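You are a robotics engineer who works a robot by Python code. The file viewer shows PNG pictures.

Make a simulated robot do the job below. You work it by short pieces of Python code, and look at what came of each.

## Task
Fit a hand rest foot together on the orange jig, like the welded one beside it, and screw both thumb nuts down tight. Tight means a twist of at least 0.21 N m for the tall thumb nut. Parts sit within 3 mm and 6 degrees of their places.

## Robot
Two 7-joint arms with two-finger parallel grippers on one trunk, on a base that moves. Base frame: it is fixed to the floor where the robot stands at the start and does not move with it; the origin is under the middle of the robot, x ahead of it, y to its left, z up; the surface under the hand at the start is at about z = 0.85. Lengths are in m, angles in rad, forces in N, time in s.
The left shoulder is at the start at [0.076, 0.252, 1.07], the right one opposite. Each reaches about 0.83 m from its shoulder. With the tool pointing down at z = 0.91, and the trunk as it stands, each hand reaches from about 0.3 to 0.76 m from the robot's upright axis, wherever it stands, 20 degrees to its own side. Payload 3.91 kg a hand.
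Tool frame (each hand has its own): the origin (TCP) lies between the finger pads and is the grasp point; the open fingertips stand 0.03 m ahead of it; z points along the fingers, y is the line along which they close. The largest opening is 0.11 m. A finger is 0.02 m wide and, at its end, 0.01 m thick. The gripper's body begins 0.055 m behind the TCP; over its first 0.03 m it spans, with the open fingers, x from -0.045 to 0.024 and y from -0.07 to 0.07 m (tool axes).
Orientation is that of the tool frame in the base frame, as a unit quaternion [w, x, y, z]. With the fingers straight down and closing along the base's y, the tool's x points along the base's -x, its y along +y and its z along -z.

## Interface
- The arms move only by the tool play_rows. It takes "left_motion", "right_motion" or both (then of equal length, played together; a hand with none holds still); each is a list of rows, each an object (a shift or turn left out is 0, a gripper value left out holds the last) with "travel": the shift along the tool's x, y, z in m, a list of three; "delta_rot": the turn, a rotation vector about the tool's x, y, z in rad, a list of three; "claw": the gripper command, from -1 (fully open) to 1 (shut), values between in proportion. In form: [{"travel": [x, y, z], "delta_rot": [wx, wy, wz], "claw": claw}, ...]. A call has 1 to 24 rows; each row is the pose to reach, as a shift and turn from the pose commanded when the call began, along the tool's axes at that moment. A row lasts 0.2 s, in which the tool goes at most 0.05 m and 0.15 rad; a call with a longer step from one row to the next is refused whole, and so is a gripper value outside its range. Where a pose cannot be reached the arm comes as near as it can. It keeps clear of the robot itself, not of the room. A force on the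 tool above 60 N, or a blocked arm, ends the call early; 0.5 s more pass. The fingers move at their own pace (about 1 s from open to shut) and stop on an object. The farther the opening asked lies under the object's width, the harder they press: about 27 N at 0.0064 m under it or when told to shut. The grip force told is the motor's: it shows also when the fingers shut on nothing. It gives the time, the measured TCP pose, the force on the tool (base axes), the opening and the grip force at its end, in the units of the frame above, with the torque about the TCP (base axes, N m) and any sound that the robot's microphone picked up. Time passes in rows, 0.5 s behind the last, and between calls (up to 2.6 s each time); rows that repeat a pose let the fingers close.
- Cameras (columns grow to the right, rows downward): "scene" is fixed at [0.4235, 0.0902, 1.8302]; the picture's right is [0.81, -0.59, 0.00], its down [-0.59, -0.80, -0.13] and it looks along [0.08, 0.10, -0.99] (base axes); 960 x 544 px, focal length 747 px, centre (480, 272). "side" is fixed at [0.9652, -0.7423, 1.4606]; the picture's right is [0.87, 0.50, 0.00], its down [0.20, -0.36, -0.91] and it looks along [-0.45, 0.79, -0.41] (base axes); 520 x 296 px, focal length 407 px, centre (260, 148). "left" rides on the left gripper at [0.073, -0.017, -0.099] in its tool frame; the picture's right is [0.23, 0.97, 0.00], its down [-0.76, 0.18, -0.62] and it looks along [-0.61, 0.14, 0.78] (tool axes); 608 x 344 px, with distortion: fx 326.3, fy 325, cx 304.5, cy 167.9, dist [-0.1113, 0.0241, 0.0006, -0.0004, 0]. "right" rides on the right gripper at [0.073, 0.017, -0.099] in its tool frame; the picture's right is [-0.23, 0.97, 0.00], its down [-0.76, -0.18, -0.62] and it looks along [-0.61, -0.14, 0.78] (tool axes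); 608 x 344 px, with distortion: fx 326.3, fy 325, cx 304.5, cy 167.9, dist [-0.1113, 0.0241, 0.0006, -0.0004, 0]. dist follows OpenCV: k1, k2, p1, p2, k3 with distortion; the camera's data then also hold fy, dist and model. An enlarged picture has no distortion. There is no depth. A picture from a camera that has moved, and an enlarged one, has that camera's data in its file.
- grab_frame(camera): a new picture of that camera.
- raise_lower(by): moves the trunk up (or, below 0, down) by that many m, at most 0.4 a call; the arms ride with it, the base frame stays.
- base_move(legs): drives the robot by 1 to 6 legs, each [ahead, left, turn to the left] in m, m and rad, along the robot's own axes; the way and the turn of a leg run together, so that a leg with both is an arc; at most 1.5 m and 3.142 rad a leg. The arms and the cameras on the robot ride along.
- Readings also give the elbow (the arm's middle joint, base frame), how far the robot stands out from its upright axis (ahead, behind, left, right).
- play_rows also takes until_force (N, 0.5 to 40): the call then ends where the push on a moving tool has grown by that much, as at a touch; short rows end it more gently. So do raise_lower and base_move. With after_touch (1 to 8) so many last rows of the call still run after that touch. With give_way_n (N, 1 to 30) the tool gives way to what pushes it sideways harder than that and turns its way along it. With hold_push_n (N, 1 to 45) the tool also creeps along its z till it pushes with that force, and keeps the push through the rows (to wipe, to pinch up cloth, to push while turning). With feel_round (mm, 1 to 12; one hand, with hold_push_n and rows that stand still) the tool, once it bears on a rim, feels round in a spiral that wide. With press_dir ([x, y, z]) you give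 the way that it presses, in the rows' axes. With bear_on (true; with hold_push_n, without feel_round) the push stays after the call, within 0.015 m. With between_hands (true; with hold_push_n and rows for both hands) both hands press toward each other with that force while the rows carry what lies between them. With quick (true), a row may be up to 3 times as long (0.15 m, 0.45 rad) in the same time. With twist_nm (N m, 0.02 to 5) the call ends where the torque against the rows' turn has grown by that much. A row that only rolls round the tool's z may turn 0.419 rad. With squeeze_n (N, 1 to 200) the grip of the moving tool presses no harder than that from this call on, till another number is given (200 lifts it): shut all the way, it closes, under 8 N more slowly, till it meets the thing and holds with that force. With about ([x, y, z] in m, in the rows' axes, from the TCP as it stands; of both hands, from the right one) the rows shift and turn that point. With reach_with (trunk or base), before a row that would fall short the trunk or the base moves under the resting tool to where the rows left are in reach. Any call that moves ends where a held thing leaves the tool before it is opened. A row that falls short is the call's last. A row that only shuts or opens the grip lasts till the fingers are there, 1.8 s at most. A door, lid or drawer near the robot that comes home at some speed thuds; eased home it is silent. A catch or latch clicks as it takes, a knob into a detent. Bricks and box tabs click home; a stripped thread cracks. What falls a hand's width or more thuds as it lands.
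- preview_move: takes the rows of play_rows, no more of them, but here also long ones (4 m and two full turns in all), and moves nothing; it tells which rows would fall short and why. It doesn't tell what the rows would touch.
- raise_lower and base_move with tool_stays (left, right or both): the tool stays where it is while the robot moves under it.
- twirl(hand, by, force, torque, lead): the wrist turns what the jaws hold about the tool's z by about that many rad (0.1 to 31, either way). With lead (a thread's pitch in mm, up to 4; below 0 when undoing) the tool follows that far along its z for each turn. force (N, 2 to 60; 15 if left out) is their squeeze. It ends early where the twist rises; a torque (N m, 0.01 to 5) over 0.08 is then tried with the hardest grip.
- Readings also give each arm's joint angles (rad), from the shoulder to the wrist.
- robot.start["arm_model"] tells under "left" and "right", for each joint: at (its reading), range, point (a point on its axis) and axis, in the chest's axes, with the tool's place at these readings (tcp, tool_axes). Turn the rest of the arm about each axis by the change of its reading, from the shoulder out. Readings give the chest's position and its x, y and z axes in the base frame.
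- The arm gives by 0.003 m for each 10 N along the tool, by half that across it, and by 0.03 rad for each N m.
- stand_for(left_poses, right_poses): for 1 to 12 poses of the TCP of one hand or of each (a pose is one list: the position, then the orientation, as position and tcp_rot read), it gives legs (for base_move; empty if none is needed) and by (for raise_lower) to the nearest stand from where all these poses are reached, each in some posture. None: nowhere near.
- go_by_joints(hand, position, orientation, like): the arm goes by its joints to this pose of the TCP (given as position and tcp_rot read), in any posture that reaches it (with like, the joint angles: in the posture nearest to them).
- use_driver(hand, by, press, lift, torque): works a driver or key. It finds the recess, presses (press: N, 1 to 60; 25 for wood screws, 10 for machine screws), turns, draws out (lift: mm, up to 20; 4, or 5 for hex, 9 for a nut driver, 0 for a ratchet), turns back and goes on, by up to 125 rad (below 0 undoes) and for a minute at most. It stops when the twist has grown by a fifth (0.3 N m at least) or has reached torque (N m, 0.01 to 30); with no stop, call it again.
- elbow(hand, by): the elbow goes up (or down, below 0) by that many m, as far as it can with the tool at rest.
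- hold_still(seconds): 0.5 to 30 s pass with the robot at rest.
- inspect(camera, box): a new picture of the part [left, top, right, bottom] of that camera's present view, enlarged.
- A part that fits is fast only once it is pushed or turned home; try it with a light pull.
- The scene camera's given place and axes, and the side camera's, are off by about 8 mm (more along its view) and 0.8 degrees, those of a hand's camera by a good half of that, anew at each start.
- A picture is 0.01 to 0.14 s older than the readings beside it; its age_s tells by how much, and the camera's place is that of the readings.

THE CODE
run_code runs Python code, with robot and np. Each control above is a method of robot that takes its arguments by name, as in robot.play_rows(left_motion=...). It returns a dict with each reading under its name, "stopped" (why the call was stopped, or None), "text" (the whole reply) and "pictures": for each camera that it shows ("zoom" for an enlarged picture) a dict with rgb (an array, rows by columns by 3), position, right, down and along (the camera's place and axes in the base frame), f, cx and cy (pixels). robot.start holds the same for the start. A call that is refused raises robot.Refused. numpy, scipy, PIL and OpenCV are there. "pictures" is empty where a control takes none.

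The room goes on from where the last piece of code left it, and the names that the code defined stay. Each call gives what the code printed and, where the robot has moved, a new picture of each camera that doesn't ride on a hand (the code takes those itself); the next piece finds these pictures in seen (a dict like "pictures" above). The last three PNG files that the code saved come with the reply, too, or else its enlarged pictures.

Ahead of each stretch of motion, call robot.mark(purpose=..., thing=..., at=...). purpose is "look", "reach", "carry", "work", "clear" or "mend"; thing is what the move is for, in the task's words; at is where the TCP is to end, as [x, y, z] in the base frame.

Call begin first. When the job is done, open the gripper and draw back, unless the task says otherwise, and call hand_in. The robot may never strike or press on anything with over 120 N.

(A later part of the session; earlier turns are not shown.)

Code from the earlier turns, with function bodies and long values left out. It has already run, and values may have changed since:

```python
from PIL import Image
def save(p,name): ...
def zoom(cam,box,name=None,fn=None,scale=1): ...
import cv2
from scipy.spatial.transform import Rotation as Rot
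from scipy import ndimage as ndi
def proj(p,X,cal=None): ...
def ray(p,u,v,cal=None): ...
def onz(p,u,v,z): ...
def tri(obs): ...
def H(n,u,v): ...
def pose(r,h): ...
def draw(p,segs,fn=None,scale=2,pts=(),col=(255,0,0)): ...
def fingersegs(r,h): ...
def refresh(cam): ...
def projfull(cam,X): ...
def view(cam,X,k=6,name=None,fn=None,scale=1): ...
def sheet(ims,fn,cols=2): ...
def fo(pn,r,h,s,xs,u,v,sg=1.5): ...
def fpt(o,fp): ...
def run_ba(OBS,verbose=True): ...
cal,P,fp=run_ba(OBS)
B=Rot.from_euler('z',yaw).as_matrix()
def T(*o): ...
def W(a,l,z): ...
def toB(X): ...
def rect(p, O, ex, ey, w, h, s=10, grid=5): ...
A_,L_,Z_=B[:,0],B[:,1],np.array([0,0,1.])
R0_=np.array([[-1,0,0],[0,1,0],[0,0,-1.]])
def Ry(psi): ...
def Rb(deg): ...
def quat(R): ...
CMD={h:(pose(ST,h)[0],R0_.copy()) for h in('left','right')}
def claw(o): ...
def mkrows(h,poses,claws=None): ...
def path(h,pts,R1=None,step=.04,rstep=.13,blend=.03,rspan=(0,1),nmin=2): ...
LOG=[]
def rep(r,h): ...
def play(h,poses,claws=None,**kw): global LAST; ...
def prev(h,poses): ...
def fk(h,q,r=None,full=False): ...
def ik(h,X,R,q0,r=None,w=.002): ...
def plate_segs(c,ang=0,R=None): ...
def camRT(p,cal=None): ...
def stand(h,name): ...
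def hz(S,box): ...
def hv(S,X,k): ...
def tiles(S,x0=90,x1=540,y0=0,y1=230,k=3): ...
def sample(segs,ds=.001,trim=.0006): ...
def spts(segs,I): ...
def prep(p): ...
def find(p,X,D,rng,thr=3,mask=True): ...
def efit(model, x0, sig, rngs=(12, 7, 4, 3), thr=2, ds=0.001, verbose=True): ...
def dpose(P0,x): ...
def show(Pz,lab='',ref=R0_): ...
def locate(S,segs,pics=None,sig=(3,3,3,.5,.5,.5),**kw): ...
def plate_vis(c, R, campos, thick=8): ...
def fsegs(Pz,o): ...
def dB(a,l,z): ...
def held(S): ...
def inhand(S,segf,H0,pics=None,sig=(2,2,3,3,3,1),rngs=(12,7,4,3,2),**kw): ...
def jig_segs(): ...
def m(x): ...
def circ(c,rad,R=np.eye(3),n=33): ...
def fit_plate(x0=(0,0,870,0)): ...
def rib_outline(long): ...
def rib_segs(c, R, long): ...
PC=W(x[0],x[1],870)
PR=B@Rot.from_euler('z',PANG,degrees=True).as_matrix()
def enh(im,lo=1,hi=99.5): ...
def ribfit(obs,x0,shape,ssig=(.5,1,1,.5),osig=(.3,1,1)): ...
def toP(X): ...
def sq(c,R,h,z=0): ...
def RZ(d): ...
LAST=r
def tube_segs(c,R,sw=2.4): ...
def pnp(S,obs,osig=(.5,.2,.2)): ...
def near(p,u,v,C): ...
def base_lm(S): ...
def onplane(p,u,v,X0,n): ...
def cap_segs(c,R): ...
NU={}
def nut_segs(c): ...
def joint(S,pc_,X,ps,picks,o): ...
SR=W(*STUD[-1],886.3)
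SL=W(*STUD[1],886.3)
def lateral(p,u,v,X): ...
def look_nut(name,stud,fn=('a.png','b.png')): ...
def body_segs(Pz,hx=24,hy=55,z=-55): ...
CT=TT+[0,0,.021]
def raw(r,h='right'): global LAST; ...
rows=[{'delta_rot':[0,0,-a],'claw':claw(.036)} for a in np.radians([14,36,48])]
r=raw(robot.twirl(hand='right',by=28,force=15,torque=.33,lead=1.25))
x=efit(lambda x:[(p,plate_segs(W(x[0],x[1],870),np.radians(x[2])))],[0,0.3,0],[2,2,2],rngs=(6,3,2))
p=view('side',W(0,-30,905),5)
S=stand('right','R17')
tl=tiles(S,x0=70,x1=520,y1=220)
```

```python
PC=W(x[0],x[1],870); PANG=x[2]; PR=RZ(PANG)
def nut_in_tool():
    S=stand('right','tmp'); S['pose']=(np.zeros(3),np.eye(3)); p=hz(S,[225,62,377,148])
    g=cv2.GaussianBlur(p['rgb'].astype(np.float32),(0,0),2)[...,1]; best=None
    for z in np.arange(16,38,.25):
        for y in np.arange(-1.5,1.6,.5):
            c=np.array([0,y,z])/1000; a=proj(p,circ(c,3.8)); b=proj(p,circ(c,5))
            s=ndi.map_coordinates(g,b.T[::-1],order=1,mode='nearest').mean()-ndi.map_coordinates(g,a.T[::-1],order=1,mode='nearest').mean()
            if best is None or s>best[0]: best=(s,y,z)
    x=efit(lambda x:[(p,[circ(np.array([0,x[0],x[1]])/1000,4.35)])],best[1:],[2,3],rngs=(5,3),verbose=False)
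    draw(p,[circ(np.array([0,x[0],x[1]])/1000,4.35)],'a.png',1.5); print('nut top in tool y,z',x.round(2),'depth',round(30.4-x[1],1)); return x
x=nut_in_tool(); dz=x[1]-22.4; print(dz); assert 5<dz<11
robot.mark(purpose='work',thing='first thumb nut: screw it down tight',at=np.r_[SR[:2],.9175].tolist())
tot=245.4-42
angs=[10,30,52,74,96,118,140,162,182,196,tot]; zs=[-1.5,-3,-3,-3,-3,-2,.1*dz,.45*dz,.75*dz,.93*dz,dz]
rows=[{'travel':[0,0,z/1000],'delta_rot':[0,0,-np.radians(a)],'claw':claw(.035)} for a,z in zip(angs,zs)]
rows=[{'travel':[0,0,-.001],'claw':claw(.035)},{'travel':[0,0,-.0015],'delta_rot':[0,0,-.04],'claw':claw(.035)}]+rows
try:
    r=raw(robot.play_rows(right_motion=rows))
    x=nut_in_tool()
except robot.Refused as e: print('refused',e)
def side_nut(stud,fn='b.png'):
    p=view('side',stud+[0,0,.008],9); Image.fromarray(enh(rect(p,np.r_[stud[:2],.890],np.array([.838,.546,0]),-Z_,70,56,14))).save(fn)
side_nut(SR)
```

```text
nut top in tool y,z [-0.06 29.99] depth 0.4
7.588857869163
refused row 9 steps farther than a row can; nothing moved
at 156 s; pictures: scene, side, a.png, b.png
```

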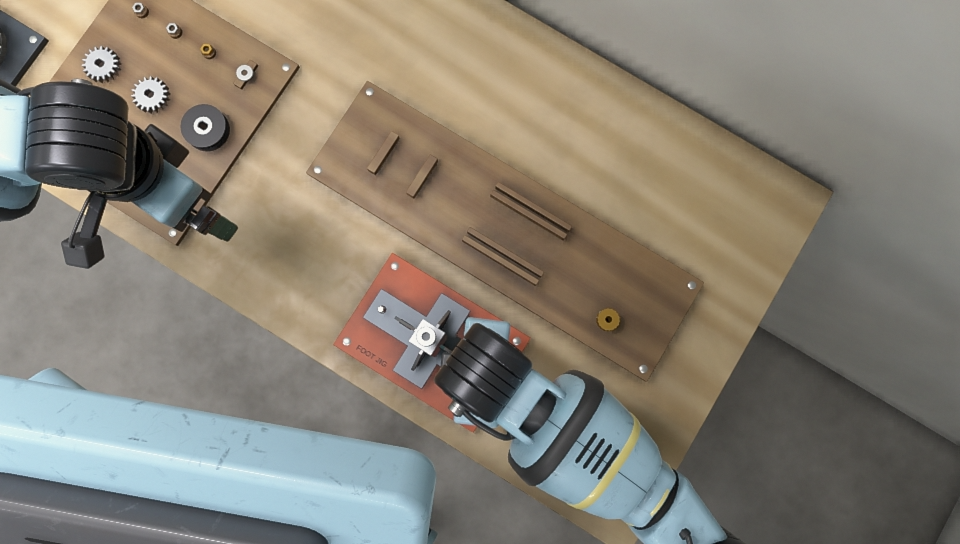

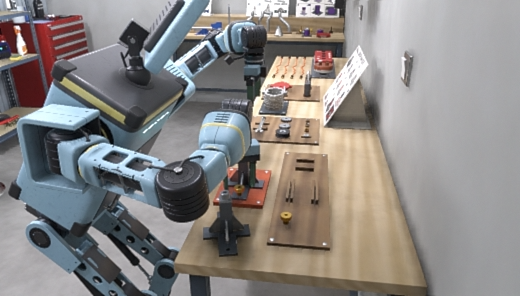

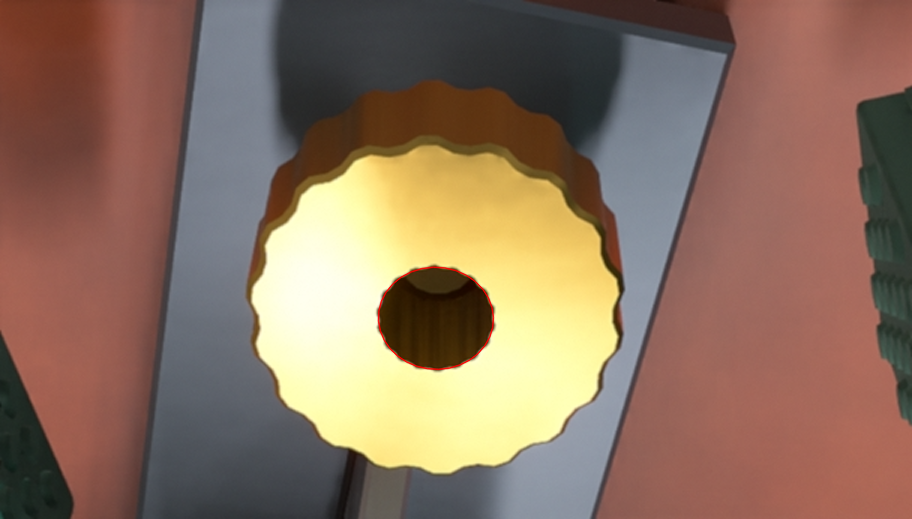

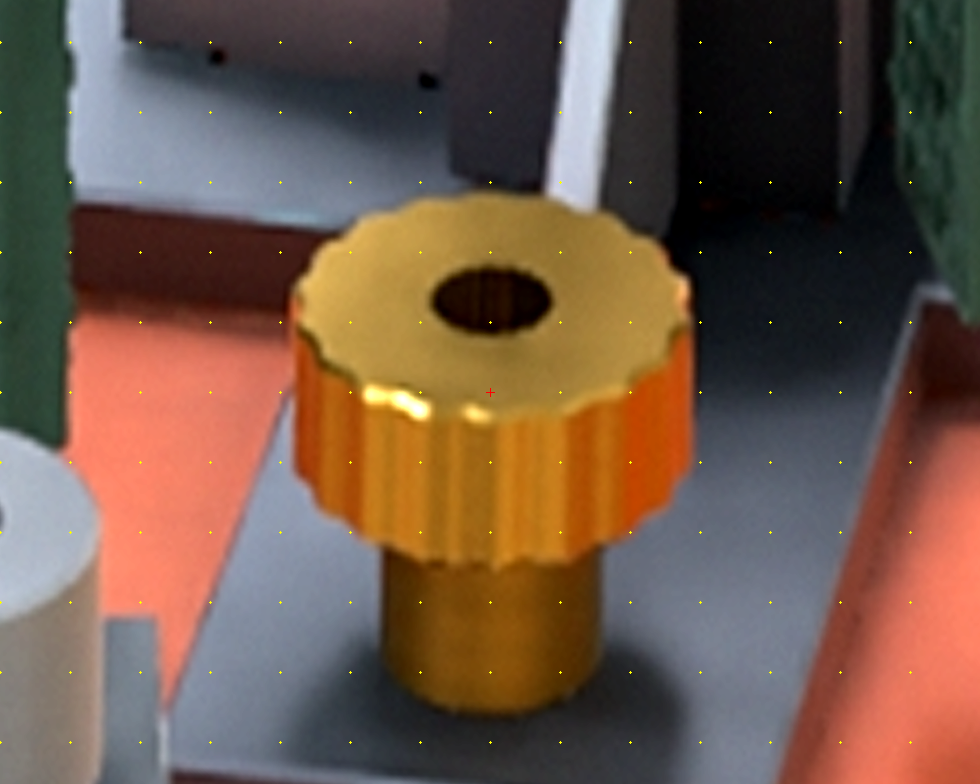

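```python
angs=[0,2,10,30,52,74,96,118,138,158,176,192,tot]; zs=[-.7,-1.5,-2,-2,-2,-2,-2,-.8,.9,2.6,4.3,6,dz]
rows=[{'travel':[0,0,z/1000],'delta_rot':[0,0,-np.radians(a)],'claw':claw(.035)} for a,z in zip(angs,zs)]
r=raw(robot.play_rows(right_motion=rows))
x=nut_in_tool(); side_nut(SR)
```

```text
t=159.8 right B=[ -0.7 -74.5 919.2] cmd=[ -0.7 -74.5 919.2] yaw,tilt=[-41.74  -0.19  -0.12] F=[0.  0.1 0.3] M=[-0.01  0.   -0.01] open=0.0347 grip=0.1 q=[2.063, 0.412, -1.361, 1.962, -1.559, 1.763, -0.92] stopped=None
    {"right joints allow a turn about the tool's z of": [3.84, -2.094]}
nut top in tool y,z [ 0.18 20.52] depth 9.9
at 160 s; pictures: scene, side, a.png, b.png
```

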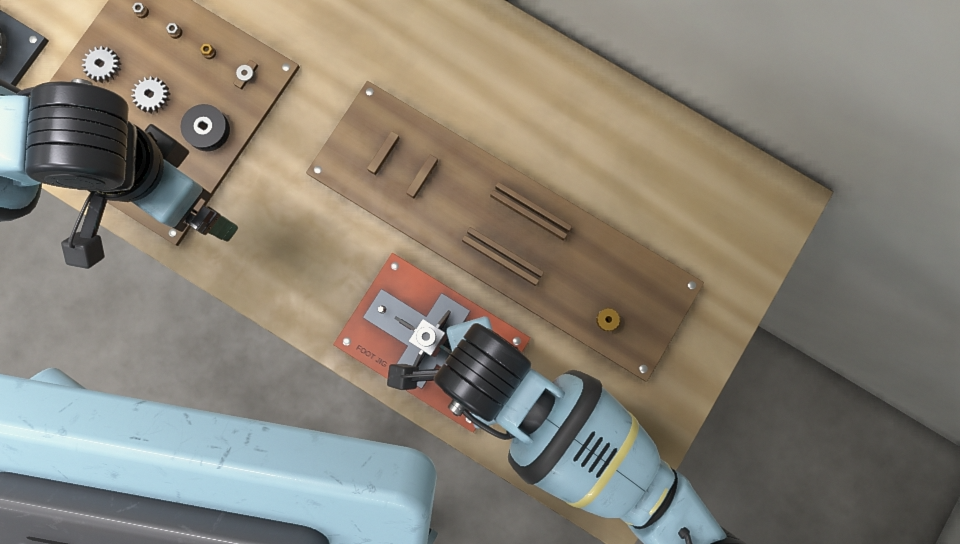

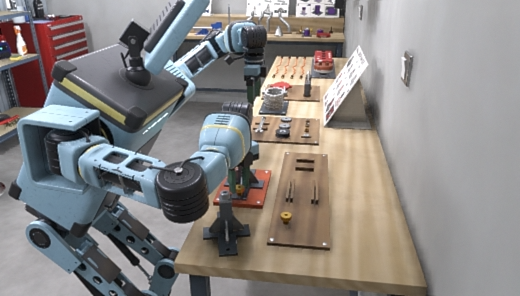

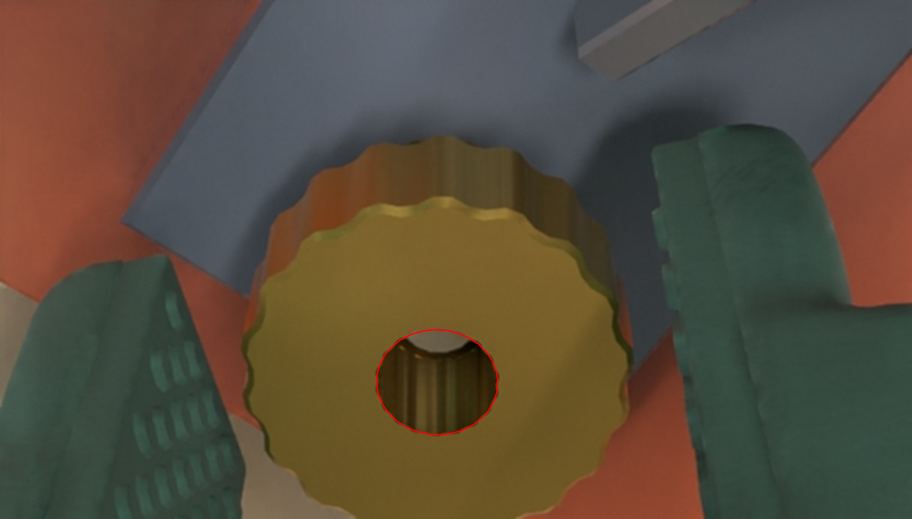

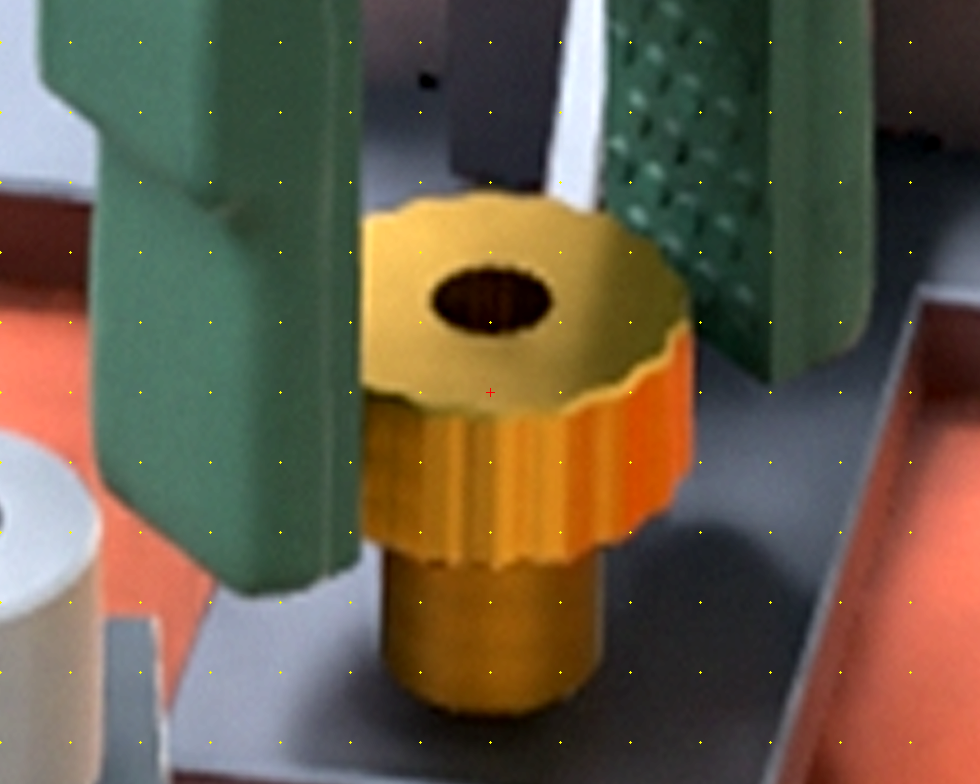

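```python
def yaw_now():
    return Rot.from_matrix(B.T@pose(LAST,'right')[1]@R0_.T).as_euler('zyx',degrees=True)[0]
def wind_back(to=-42):
    d=to-yaw_now(); n=int(np.ceil(abs(d)/21))+1; f=np.r_[(np.arange(1,n)-.5)/(n-1),1]
    return raw(robot.play_rows(right_motion=[{'claw':claw(.035)}]+[{'delta_rot':[0,0,-np.radians(d*k)]} for k in f]))
def stroke():
    raw(robot.play_rows(right_motion=[{'claw':1}],squeeze_n=10))
    rows=[{'delta_rot':[0,0,np.radians(a)],'travel':[0,0,.00125*a/360]} for a in(7,21,37,53,69,85,96)]
    return raw(robot.play_rows(right_motion=rows,twist_nm=.11))
for k in range(7):
    r=stroke()
    if r['stopped'] or abs(r['right_torque'][2])>.12: break
    if k<6: wind_back()
side_nut(SR)
```

```text
t=161.1 right B=[ -0.8 -74.7 919.3] cmd=[ -0.8 -74.7 919.3] yaw,tilt=[-41.63  -0.04  -0.16] F=[-0.8 -0.1 -1.4] M=[-0.01  0.01 -0.01] open=0.0274 grip=7.9 q=[2.063, 0.412, -1.361, 1.96, -1.559, 1.765, -0.922] stopped=None
    {'left_mean force': [0.0, 0.32, 0.03], 'right_mean force': [0.22, -0.3, -0.07], "right joints allow a turn about the tool's z of": [3.84, -2.094]}
t=162.9 right B=[ -1.1 -73.  919.4] cmd=[ -1.1 -73.  919.4] yaw,tilt=[-138.25   -0.23    0.04] F=[ 3.9 -2.2  1.4] M=[-0.04 -0.04  0.02] open=0.0274 grip=7.6 q=[2.068, 0.414, -1.367, 1.962, -1.56, 1.758, 0.763] stopped=None
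    {"right joints allow a turn about the tool's z of": [2.269, -3.665]}
t=165.4 right B=[  0.2 -73.8 919. ] cmd=[  0.2 -73.8 919. ] yaw,tilt=[-41.52  -0.02   0.26] F=[0.  0.6 1.4] M=[-0.03 -0.01  0.  ] open=0.0353 grip=0.0 q=[2.098, 0.421, -1.398, 1.962, -1.541, 1.724, -0.927] stopped=None
    {"right joints allow a turn about the tool's z of": [3.84, -1.92]}
t=166.7 right B=[ -0.3 -74.3 919.7] cmd=[ -0.3 -74.3 919.7] yaw,tilt=[-41.52   0.1    0.06] F=[-3.2 -1.9 -0.3] M=[ 0.   -0.02 -0.02] open=0.0268 grip=8.0 q=[2.098, 0.421, -1.4, 1.96, -1.538, 1.726, -0.93] stopped=None
    {'left_mean force': [0.15, -0.17, -0.1], 'right_mean force': [-0.86, -1.47, 0.15], "right joints allow a turn about the tool's z of": [3.84, -1.92]}
t=168.5 right B=[  0.  -74.2 919.3] cmd=[  0.  -74.2 919.3] yaw,tilt=[-138.      0.11   -0.02] F=[-1.9 -3.5  0.5] M=[-0.05  0.03  0.01] open=0.0268 grip=8.0 q=[2.11, 0.419, -1.414, 1.957, -1.531, 1.717, 0.754] stopped=None
    {"right joints allow a turn about the tool's z of": [2.269, -3.665]}
t=171.0 right B=[ -0.2 -74.3 919.8] cmd=[ -0.2 -74.3 919.8] yaw,tilt=[-41.29  -0.06   0.1 ] F=[-0.5 -0.4  0.2] M=[0.02 0.01 0.  ] open=0.0348 grip=0.2 q=[2.091, 0.421, -1.389, 1.963, -1.545, 1.735, -0.93] stopped=None
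    {"right joints allow a turn about the tool's z of": [3.84, -1.92]}
t=172.3 right B=[ -0.4 -74.4 919.8] cmd=[ -0.4 -74.4 919.8] yaw,tilt=[-41.52  -0.12   0.2 ] F=[-1.  -0.3  0.2] M=[-0.01  0.04 -0.05] open=0.0272 grip=8.4 q=[2.091, 0.421, -1.389, 1.963, -1.545, 1.735, -0.927] stopped=None
    {'left_mean force': [0.04, -0.06, -0.12], 'right_mean force': [-0.1, -0.13, 0.16], "right joints allow a turn about the tool's z of": [3.84, -1.92]}
t=173.6 right B=[ -0.2 -74.4 919.6] cmd=[ -0.2 -74.4 919.6] yaw,tilt=[-75.08   0.    -0.  ] F=[ 0.4 -1.   0.1] M=[-0.01 -0.05  0.  ] open=0.0275 grip=9.3 q=[2.098, 0.419, -1.396, 1.962, -1.541, 1.73, -0.342] stopped=stopped in row 5 (right hand): the torque grew by the amount asked; the commanded pose is now the measured one
    {"right joints allow a turn about the tool's z of": [3.316, -2.618], 'stopped in row 5 (right hand)': 'the torque grew by the amount asked; the commanded pose is now the measured one'}
at 174 s; pictures: scene, side, b.png
```

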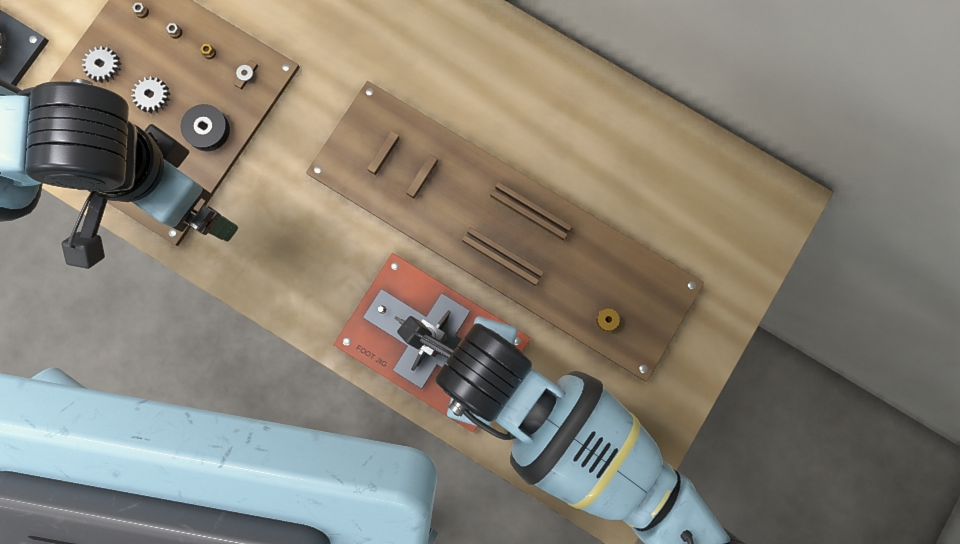

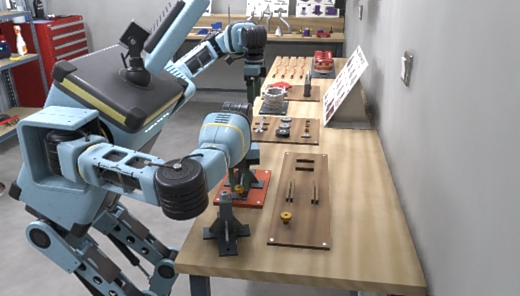

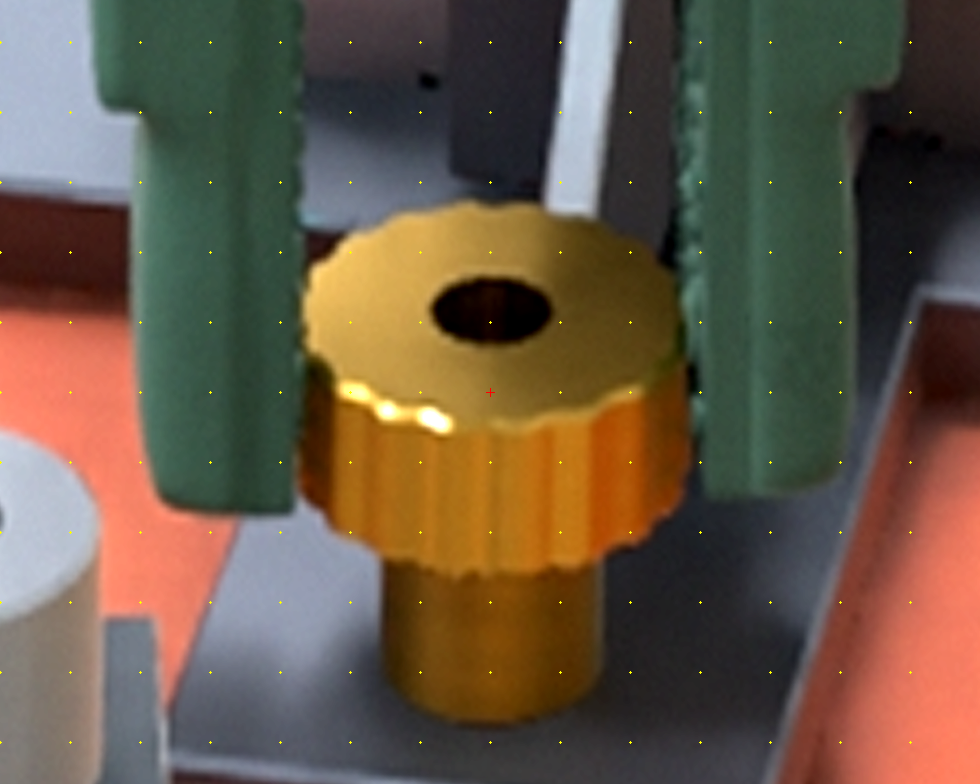

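```python
def tighten(nm=.33):
    raw(robot.play_rows(right_motion=[{'claw':1}],squeeze_n=200))
    room=np.radians(yaw_now()+140); n=int(min(24,room/.025))
    return raw(robot.play_rows(right_motion=[{'delta_rot':[0,0,.025*(i+1)]} for i in range(n)],twist_nm=nm))
pa=zoom('right',[225,62,377,148])
r=tighten()
pb=zoom('right',[225,62,377,148]); sheet([enh(pa['rgb']),enh(pb['rgb'])],'a.png')
side_nut(SR)
```

```text
t=174.1 right B=[ -0.3 -74.3 919.6] cmd=[ -0.3 -74.3 919.6] yaw,tilt=[-75.08   0.    -0.  ] F=[ 0.5 -0.4  0.4] M=[ 0.01  0.03 -0.01] open=0.027 grip=25.1 q=[2.096, 0.421, -1.396, 1.962, -1.541, 1.73, -0.342] stopped=None
    {'left_mean force': [-0.06, 0.0, 0.49], 'right_mean force': [0.29, -0.18, -0.03], "right joints allow a turn about the tool's z of": [3.316, -2.618]}
t=181.6 right B=[ -0.1 -74.2 919.6] cmd=[ -0.1 -74.2 919.6] yaw,tilt=[-108.84    0.1    -0.05] F=[-0.7 -0.2 -0.1] M=[ 0.01 -0.02  0.2 ] open=0.0266 grip=24.9 q=[2.096, 0.417, -1.396, 1.96, -1.541, 1.735, 0.248] stopped=None
    {"right joints allow a turn about the tool's z of": [2.793, -3.142]}
at 182 s; pictures: scene, side, a.png, b.png
```

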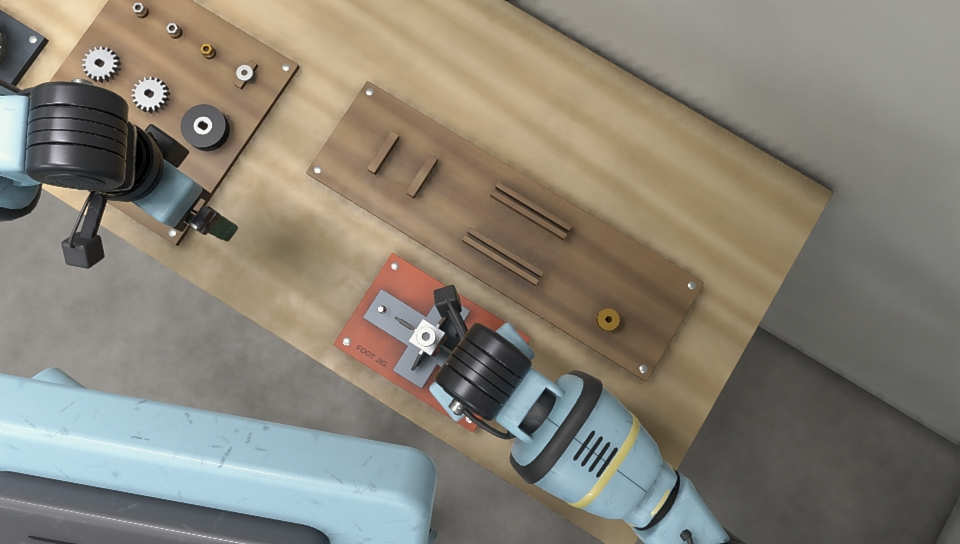

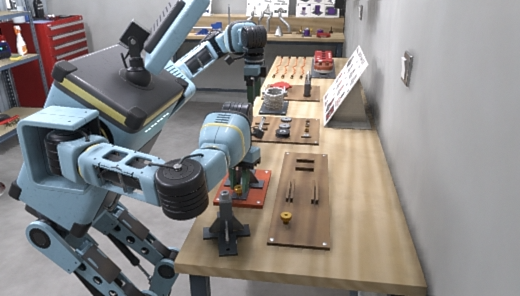

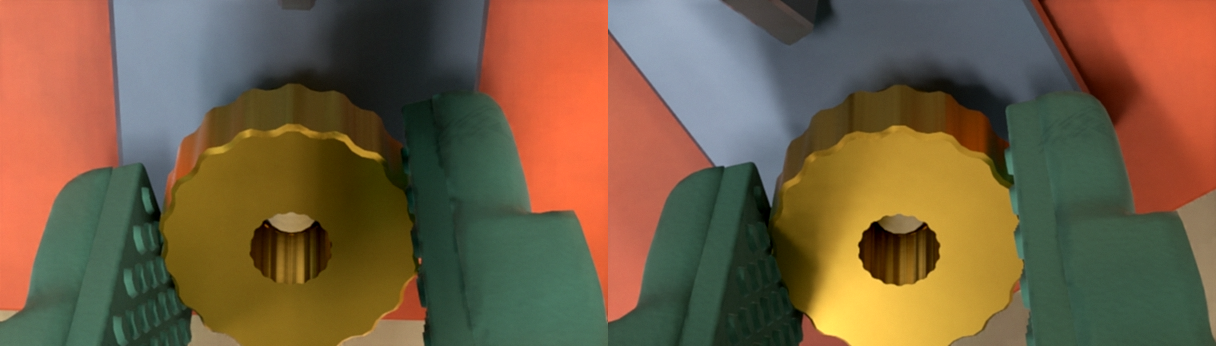

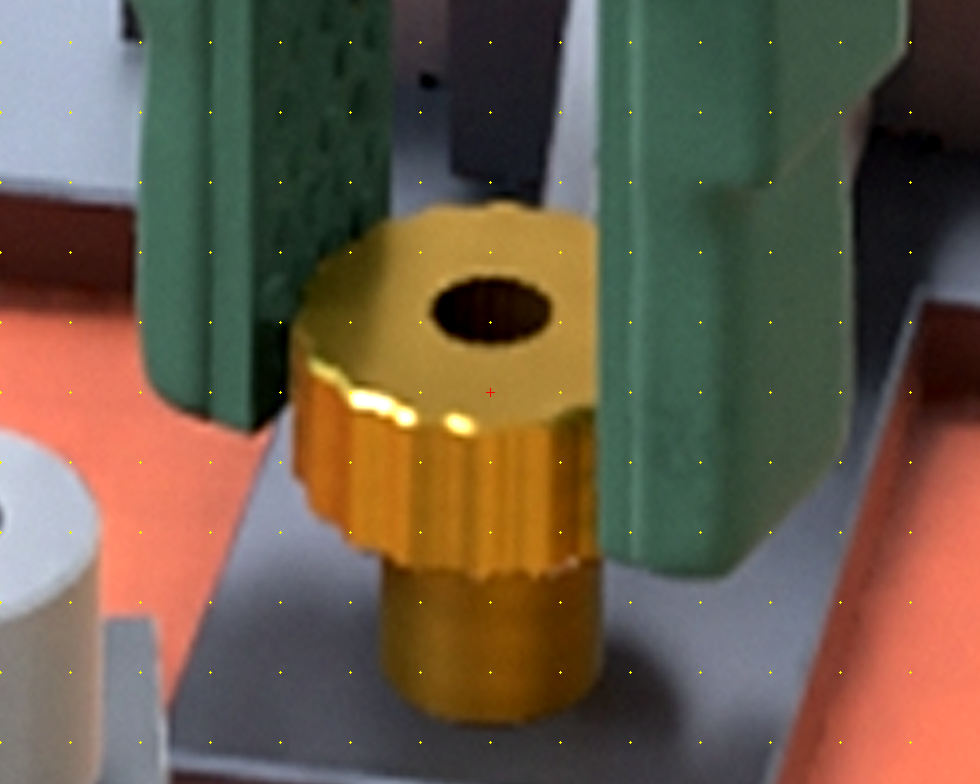

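```python
TOOL0={'pose':(np.zeros(3),np.eye(3))}
def knurl(p,fn=None):
    p['tool']=TOOL0
    g=cv2.GaussianBlur(p['rgb'].astype(np.float32),(0,0),2)[...,1]; best=None
    for z in np.arange(16,38,.25):
        for y in np.arange(-1.5,1.6,.5):
            c=np.array([0,y,z])/1000; a=proj(p,circ(c,3.8)); b=proj(p,circ(c,5))
            s=np.minimum(ndi.map_coordinates(g,b.T[::-1],order=1,mode='nearest')-ndi.map_coordinates(g,a.T[::-1],order=1,mode='nearest'),25).mean()
            if best is None or s>best[0]: best=(s,y,z)
    x=efit(lambda x:[(p,[circ(np.array([0,x[0],x[1]])/1000,4.35)])],best[1:],[2,3],rngs=(5,3),verbose=False)
    th=np.radians(np.arange(-70,70,.125)); rr=np.arange(15,12,-.02)
    X=np.stack([rr[:,None]*np.cos(th),x[0]+rr[:,None]*np.sin(th),np.full((len(rr),len(th)),x[1])],-1)/1000
    uv=(proj(p,X)-.5).astype(np.float32); im=enh(cv2.remap(p['rgb'],uv[...,0],uv[...,1],cv2.INTER_CUBIC)); im[:8,::80]=[255,0,0]; print(x.round(2)); return im
sheet([knurl(pa),knurl(pb)],'a.png',1)
```

```text
[ 0.07 21.81]
[ 0.15 21.53]
at 182 s; pictures: a.png
```

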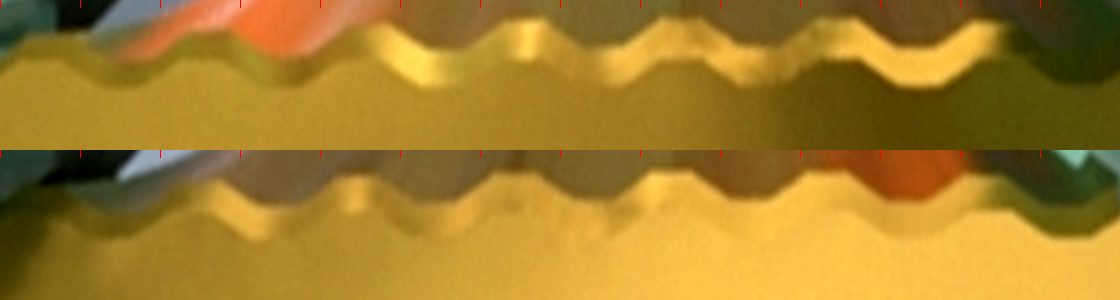

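```python
ims=[knurl(pb)]
for k in range(5):
    r=raw(robot.play_rows(right_motion=[{'delta_rot':[0,0,np.radians(a)]} for a in(2.5,5)]))
    ims.append(knurl(zoom('right',[225,62,377,148])))
    if r['stopped'] or r['right_torque'][2]>=.31 or 'sound' in r['text']: break
sheet(ims,'a.png',1)
```

```text
[ 0.15 21.53]
t=182.2 right B=[ -0.1 -74.2 919.6] cmd=[ -0.1 -74.2 919.6] yaw,tilt=[-113.54   -0.09   -0.21] F=[0.3 1.2 0. ] M=[-0.01 -0.02  0.29] open=0.0266 grip=24.7 q=[2.094, 0.417, -1.395, 1.96, -1.541, 1.735, 0.328] stopped=None
    {"right joints allow a turn about the tool's z of": [2.618, -3.316]}
[ 0.16 21.46]
t=182.8 right B=[ -0.1 -74.1 919.6] cmd=[ -0.1 -74.1 919.6] yaw,tilt=[-118.49   -0.08   -0.22] F=[ 0.1 -0.4 -0.2] M=[-0.02  0.04  0.31] open=0.0268 grip=25.3 q=[2.094, 0.417, -1.395, 1.96, -1.541, 1.735, 0.415] stopped=None
    {"right joints allow a turn about the tool's z of": [2.618, -3.316]}
[ 0.18 21.32]
at 183 s; pictures: scene, side, a.png
```

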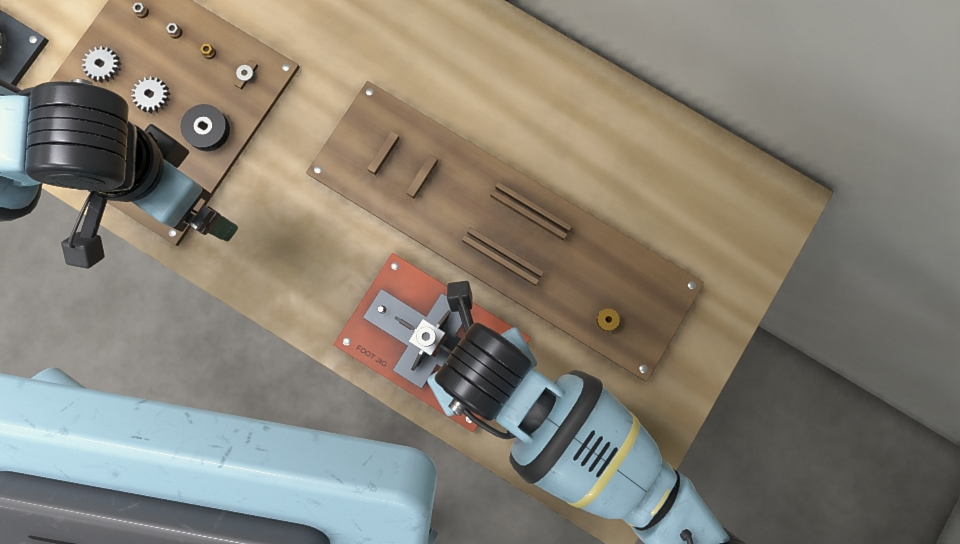

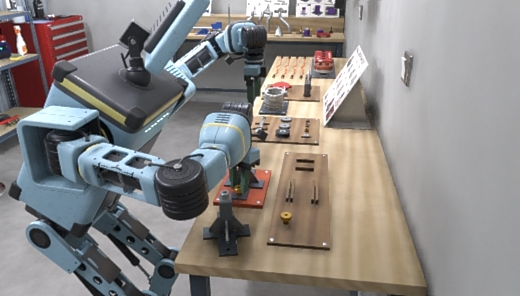

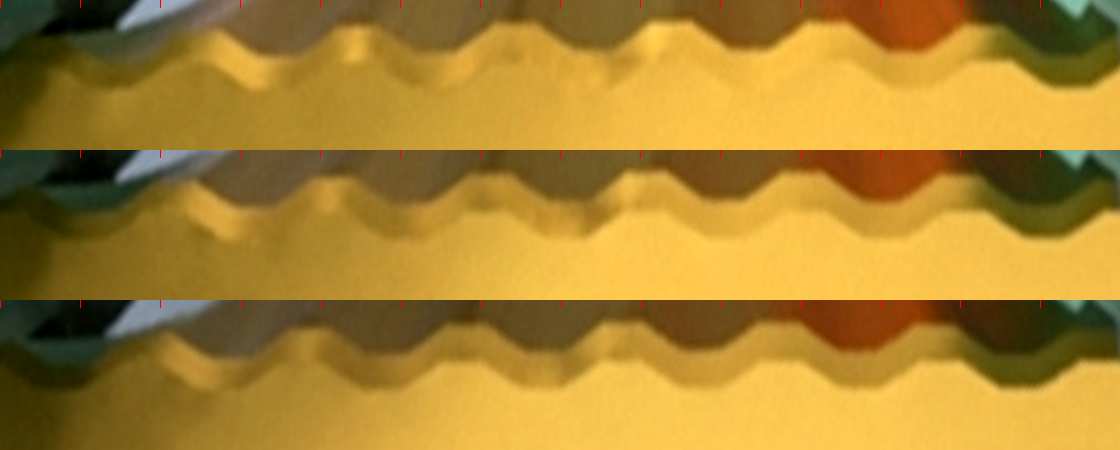

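```python
robot.mark(purpose='clear',thing='first thumb nut',at=np.r_[SR[:2],.945].tolist())
r=raw(robot.play_rows(right_motion=[{'claw':claw(.04)}]))
CMD['right']=(np.r_[SR[:2],.918],pose(r,'right')[1]); c,R=CMD['right']
gn=NU[2]+[0,0,.0224]
robot.mark(purpose='reach',thing='second thumb nut',at=gn.tolist())
ps=path('right',[c+[0,0,.035],gn+[0,0,.042],gn+[0,0,.014]],Rb(-42),step=.03,rstep=.145,blend=.02,rspan=(.1,.97))
print(len(ps)); pr=prev('right',ps); assert 'every row' in pr['text']
r=play('right',ps)
S=stand('right','R20'); tl=tiles(S,x0=70,x1=520,y1=200)
sg=[circ(NU[2],4.35),circ(P['bs_NR'],4.9),circ(P['bs_FR'],4.9)]
locate(S,sg,sig=(3,3,1,.05,.05,.2),rngs=(20,14,8,5,3,2))
sheet([draw(p,sg,None,1) for p in tl],'a.png',3)
psd=view('side',NU[2],7); draw(psd,fsegs(S['pose'],r['right_opening'])+nut_segs(NU[2]),'b.png',2)
p=view('scene',W(0,0,910),4,None,'c.png')
x=efit(lambda x:[(p,plate_segs(W(x[0],x[1],870),np.radians(x[2])))],[.6,.17,-.22],[2,2,2],rngs=(6,3,2))
PC=W(x[0],x[1],870); PANG=x[2]; PR=RZ(PANG)
```

```text
t=183.3 right B=[ -0.1 -74.1 919.5] cmd=[ -0.1 -74.1 919.5] yaw,tilt=[-118.98   -0.08   -0.22] F=[-0.5 -1.3 -0.1] M=[-0.03  0.02  0.  ] open=0.0396 grip=0.0 q=[2.094, 0.417, -1.395, 1.958, -1.541, 1.735, 0.426] stopped=None
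    {'left_mean force': [-0.28, 0.0, 0.24], 'right_mean force': [-0.12, -0.34, 0.27], "right joints allow a turn about the tool's z of": [2.618, -3.316]}
15
every row is in reach
t=186.7 right B=[ 139.8 -176.6  919.5] cmd=[ 139.4 -175.9  920.3] yaw,tilt=[-41.99   0.11   0.47] F=[ 0.4  0.7 -0.1] M=[ 0.02  0.   -0.01] open=0.0396 grip=0.1 q=[2.115, 0.508, -1.407, 1.487, -1.592, 1.721, -1.482] stopped=None
    {"right joints allow a turn about the tool's z of": [4.363, -1.396]}
fit [ 0.84  0.38 -0.58  0.   -0.   -0.03] n [0, 24, 0, 20, 35, 0] med px 0.23
tool seen [ 140.26 -175.56  919.72] yaw,rotL,rotA [-42.02   0.11   0.48]
cmd [ 139.43 -175.94  920.3 ] yaw,rotL,rotA [-42.   0.  -0.]
read [ 139.76 -176.55  919.5 ] yaw,rotL,rotA [-41.99   0.11   0.47]
fit [ 0.6  0.2 -0.2] n [762] med px 0.52
at 187 s; pictures: scene, side, a.png, b.png, c.png
```

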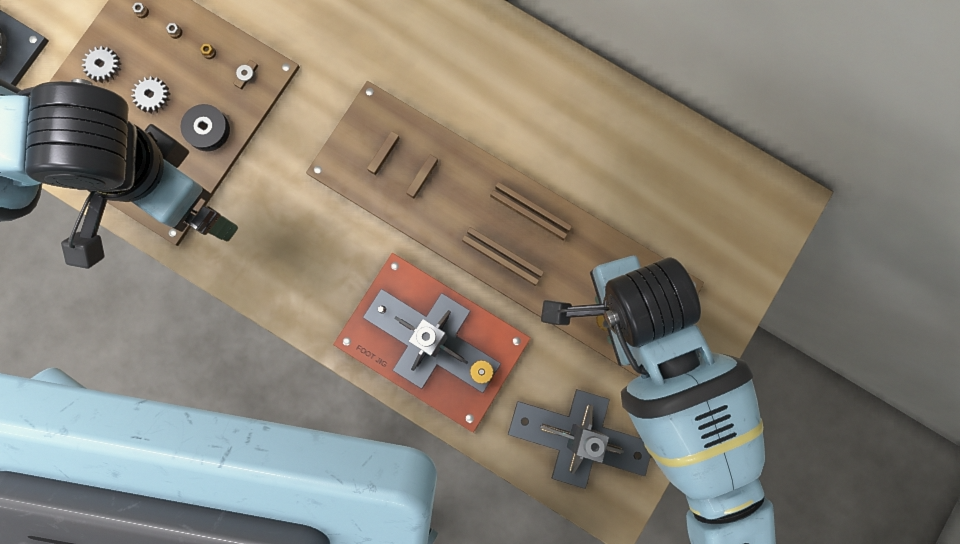

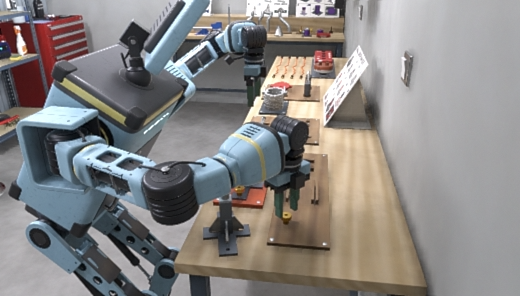

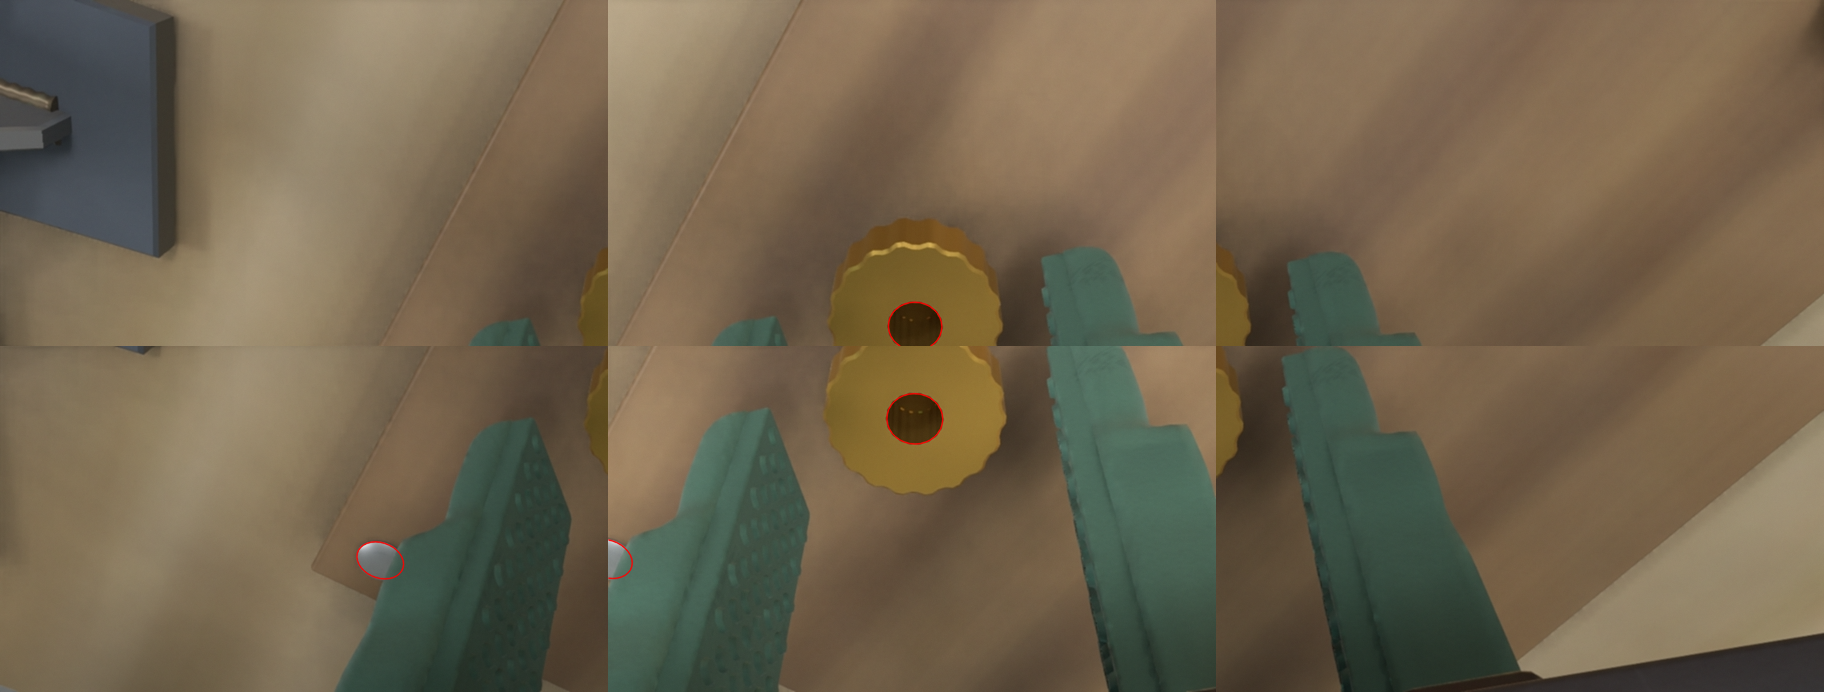

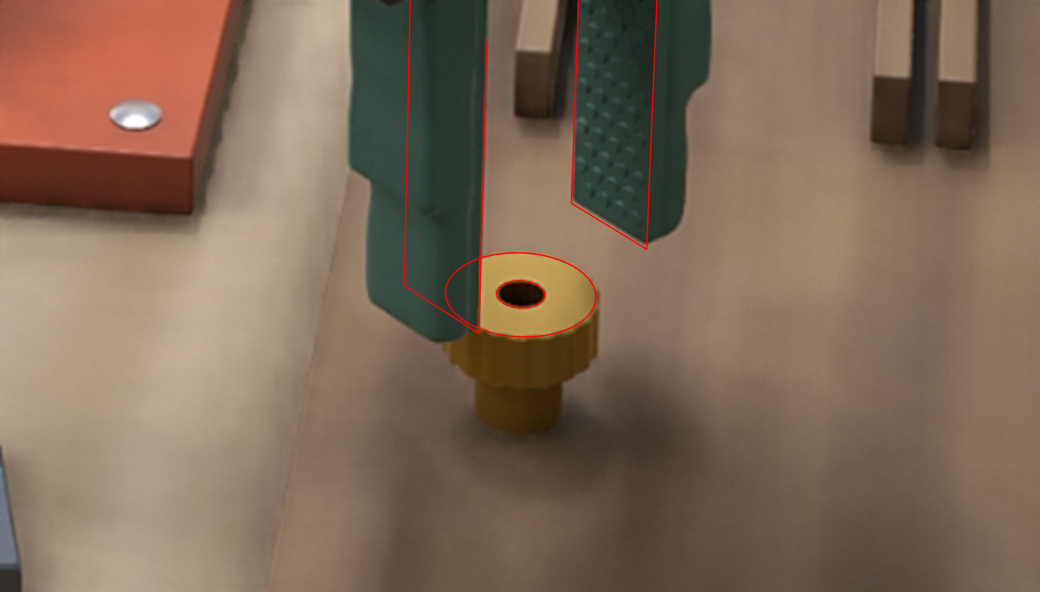

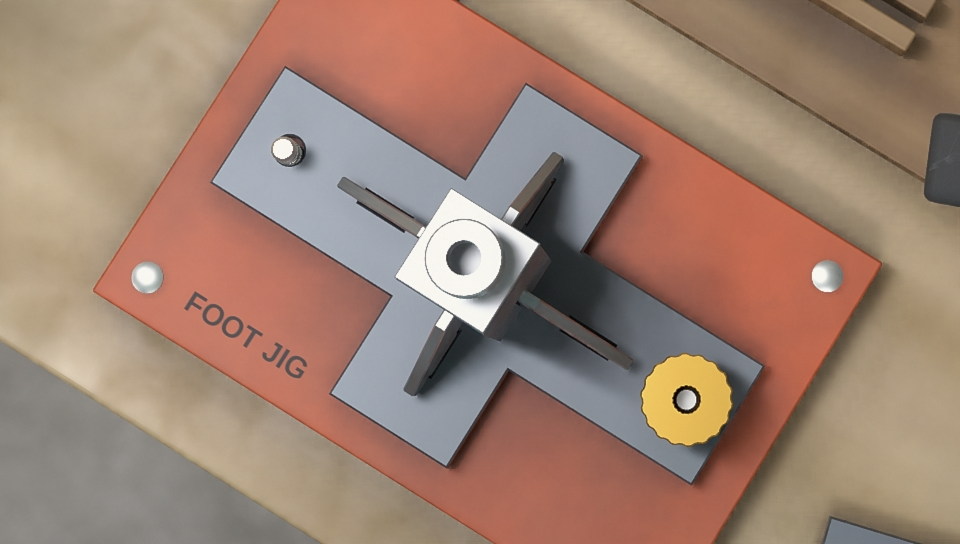

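```python
joint(S,tl[4],NU[2],psd,[(1,1,573/2,200/2),(1,-1,647/2,244/2)],r['right_opening'])
Rtrue=Rot.from_rotvec(B@np.radians([.25,.05,0])).as_matrix()@CMD['right'][1]
CMD['right']=(S['pose'][0].copy(),Rtrue)
r=play('right',path('right',[gn],Rb(-42),step=.008))
r=play('right',[CMD['right']],[1]); assert .025<r['right_opening']<.03 and not r['stopped']
xn=nut_in_tool()
c,R=CMD['right']; tgt=SL+dB(0,-.9,51.5)
robot.mark(purpose='carry',thing='second thumb nut onto the left stud',at=(tgt-[0,0,.014]).tolist())
ps=path('right',[c+[0,0,.046],W(85,68,952),tgt+[0,0,.014],tgt],step=.032,blend=.04)
print(len(ps),min(np.linalg.norm(toB(p[0])[:2]) for p in ps)); pr=prev('right',ps); assert 'every row' in pr['text']
r=play('right',ps); print(r['right_elbow'])
S=stand('right','R21'); tl=tiles(S,x0=70,x1=520,y1=200); sg=base_lm(S)+jig_segs()[:1]+[circ(PC+PR@[0,.07415,0],5.3)]
locate(S,sg,sig=(3,3,3,.05,.05,.5),rngs=(14,8,5,3,2))
t,R=S['pose']; hc=t+R@[0,xn[0]/1000,xn[1]/1000]; print('nut bottom - stud top',toB(hc+R[:,2]*.0254)-toB(SL))
sheet([draw(p,sg+nut_segs(hc),None,1) for p in tl],'a.png',3)
ps_=view('side',SL+[0,0,.012],6); Image.fromarray(enh(draw(ps_,[],None,2))).save('b.png')
h1=hv(S,SL,6); Image.fromarray(enh(draw(h1,[],None,2))).save('c.png')
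```

```text
[-0.2 -0.1 -1.1 -0.3 -0.6  0.6]
joint [ 140.1  -175.27  920.37] yaw,rotL,rotA [-42.02   0.11   0.48]
t=187.6 right B=[ 138.2 -176.6  907.4] cmd=[ 139.4 -175.9  906.3] yaw,tilt=[-42.22  -0.16   0.04] F=[-0.2 -0.   0.6] M=[-0.03 -0.03  0.02] open=0.0396 grip=0.1 q=[2.094, 0.517, -1.417, 1.506, -1.614, 1.702, -1.473] stopped=None
    {"right joints allow a turn about the tool's z of": [4.538, -1.396]}
t=188.1 right B=[ 138.2 -176.5  907.4] cmd=[ 139.4 -175.9  906.3] yaw,tilt=[-42.22  -0.16   0.04] F=[ 0.9 -0.1  0.8] M=[ 0.   -0.04 -0.01] open=0.0272 grip=26.6 q=[2.094, 0.518, -1.417, 1.506, -1.614, 1.702, -1.473] stopped=None
    {'left_mean force': [0.03, 0.18, -0.21], 'right_mean force': [-0.34, -0.1, 0.12], "right joints allow a turn about the tool's z of": [4.538, -1.396]}
nut top in tool y,z [ 0.07 21.5 ] depth 8.9
16 73.01382099604295
every row is in reach
t=191.7 right B=[ -0.6  72.4 938.7] cmd=[  0.   73.1 937.8] yaw,tilt=[-42.22  -0.16   0.04] F=[ 0.2  0.1 -1.1] M=[-0.02  0.01 -0.03] open=0.0272 grip=27.3 q=[2.164, -0.017, -1.414, 1.599, -1.536, 1.726, -0.834] stopped=None
    {"right joints allow a turn about the tool's z of": [3.84, -2.094]}
[0.4551, -0.0714, 1.0787]
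fit [-0.77 -0.49 -1.4  -0.01  0.02  0.15] n [82, 107, 122, 134, 54, 107] med px 0.2
tool seen [ -0.76  72.62 936.4 ] yaw,rotL,rotA [-42.07  -0.14   0.03]
cmd [  0.01  73.12 937.8 ] yaw,rotL,rotA [-42.   0.  -0.]
read [ -0.58  72.37 938.7 ] yaw,rotL,rotA [-42.22  -0.16   0.04]
nut bottom - stud top [-0.6071 -1.3166  3.2072]
at 192 s; pictures: scene, side, a.png, b.png, c.png
```

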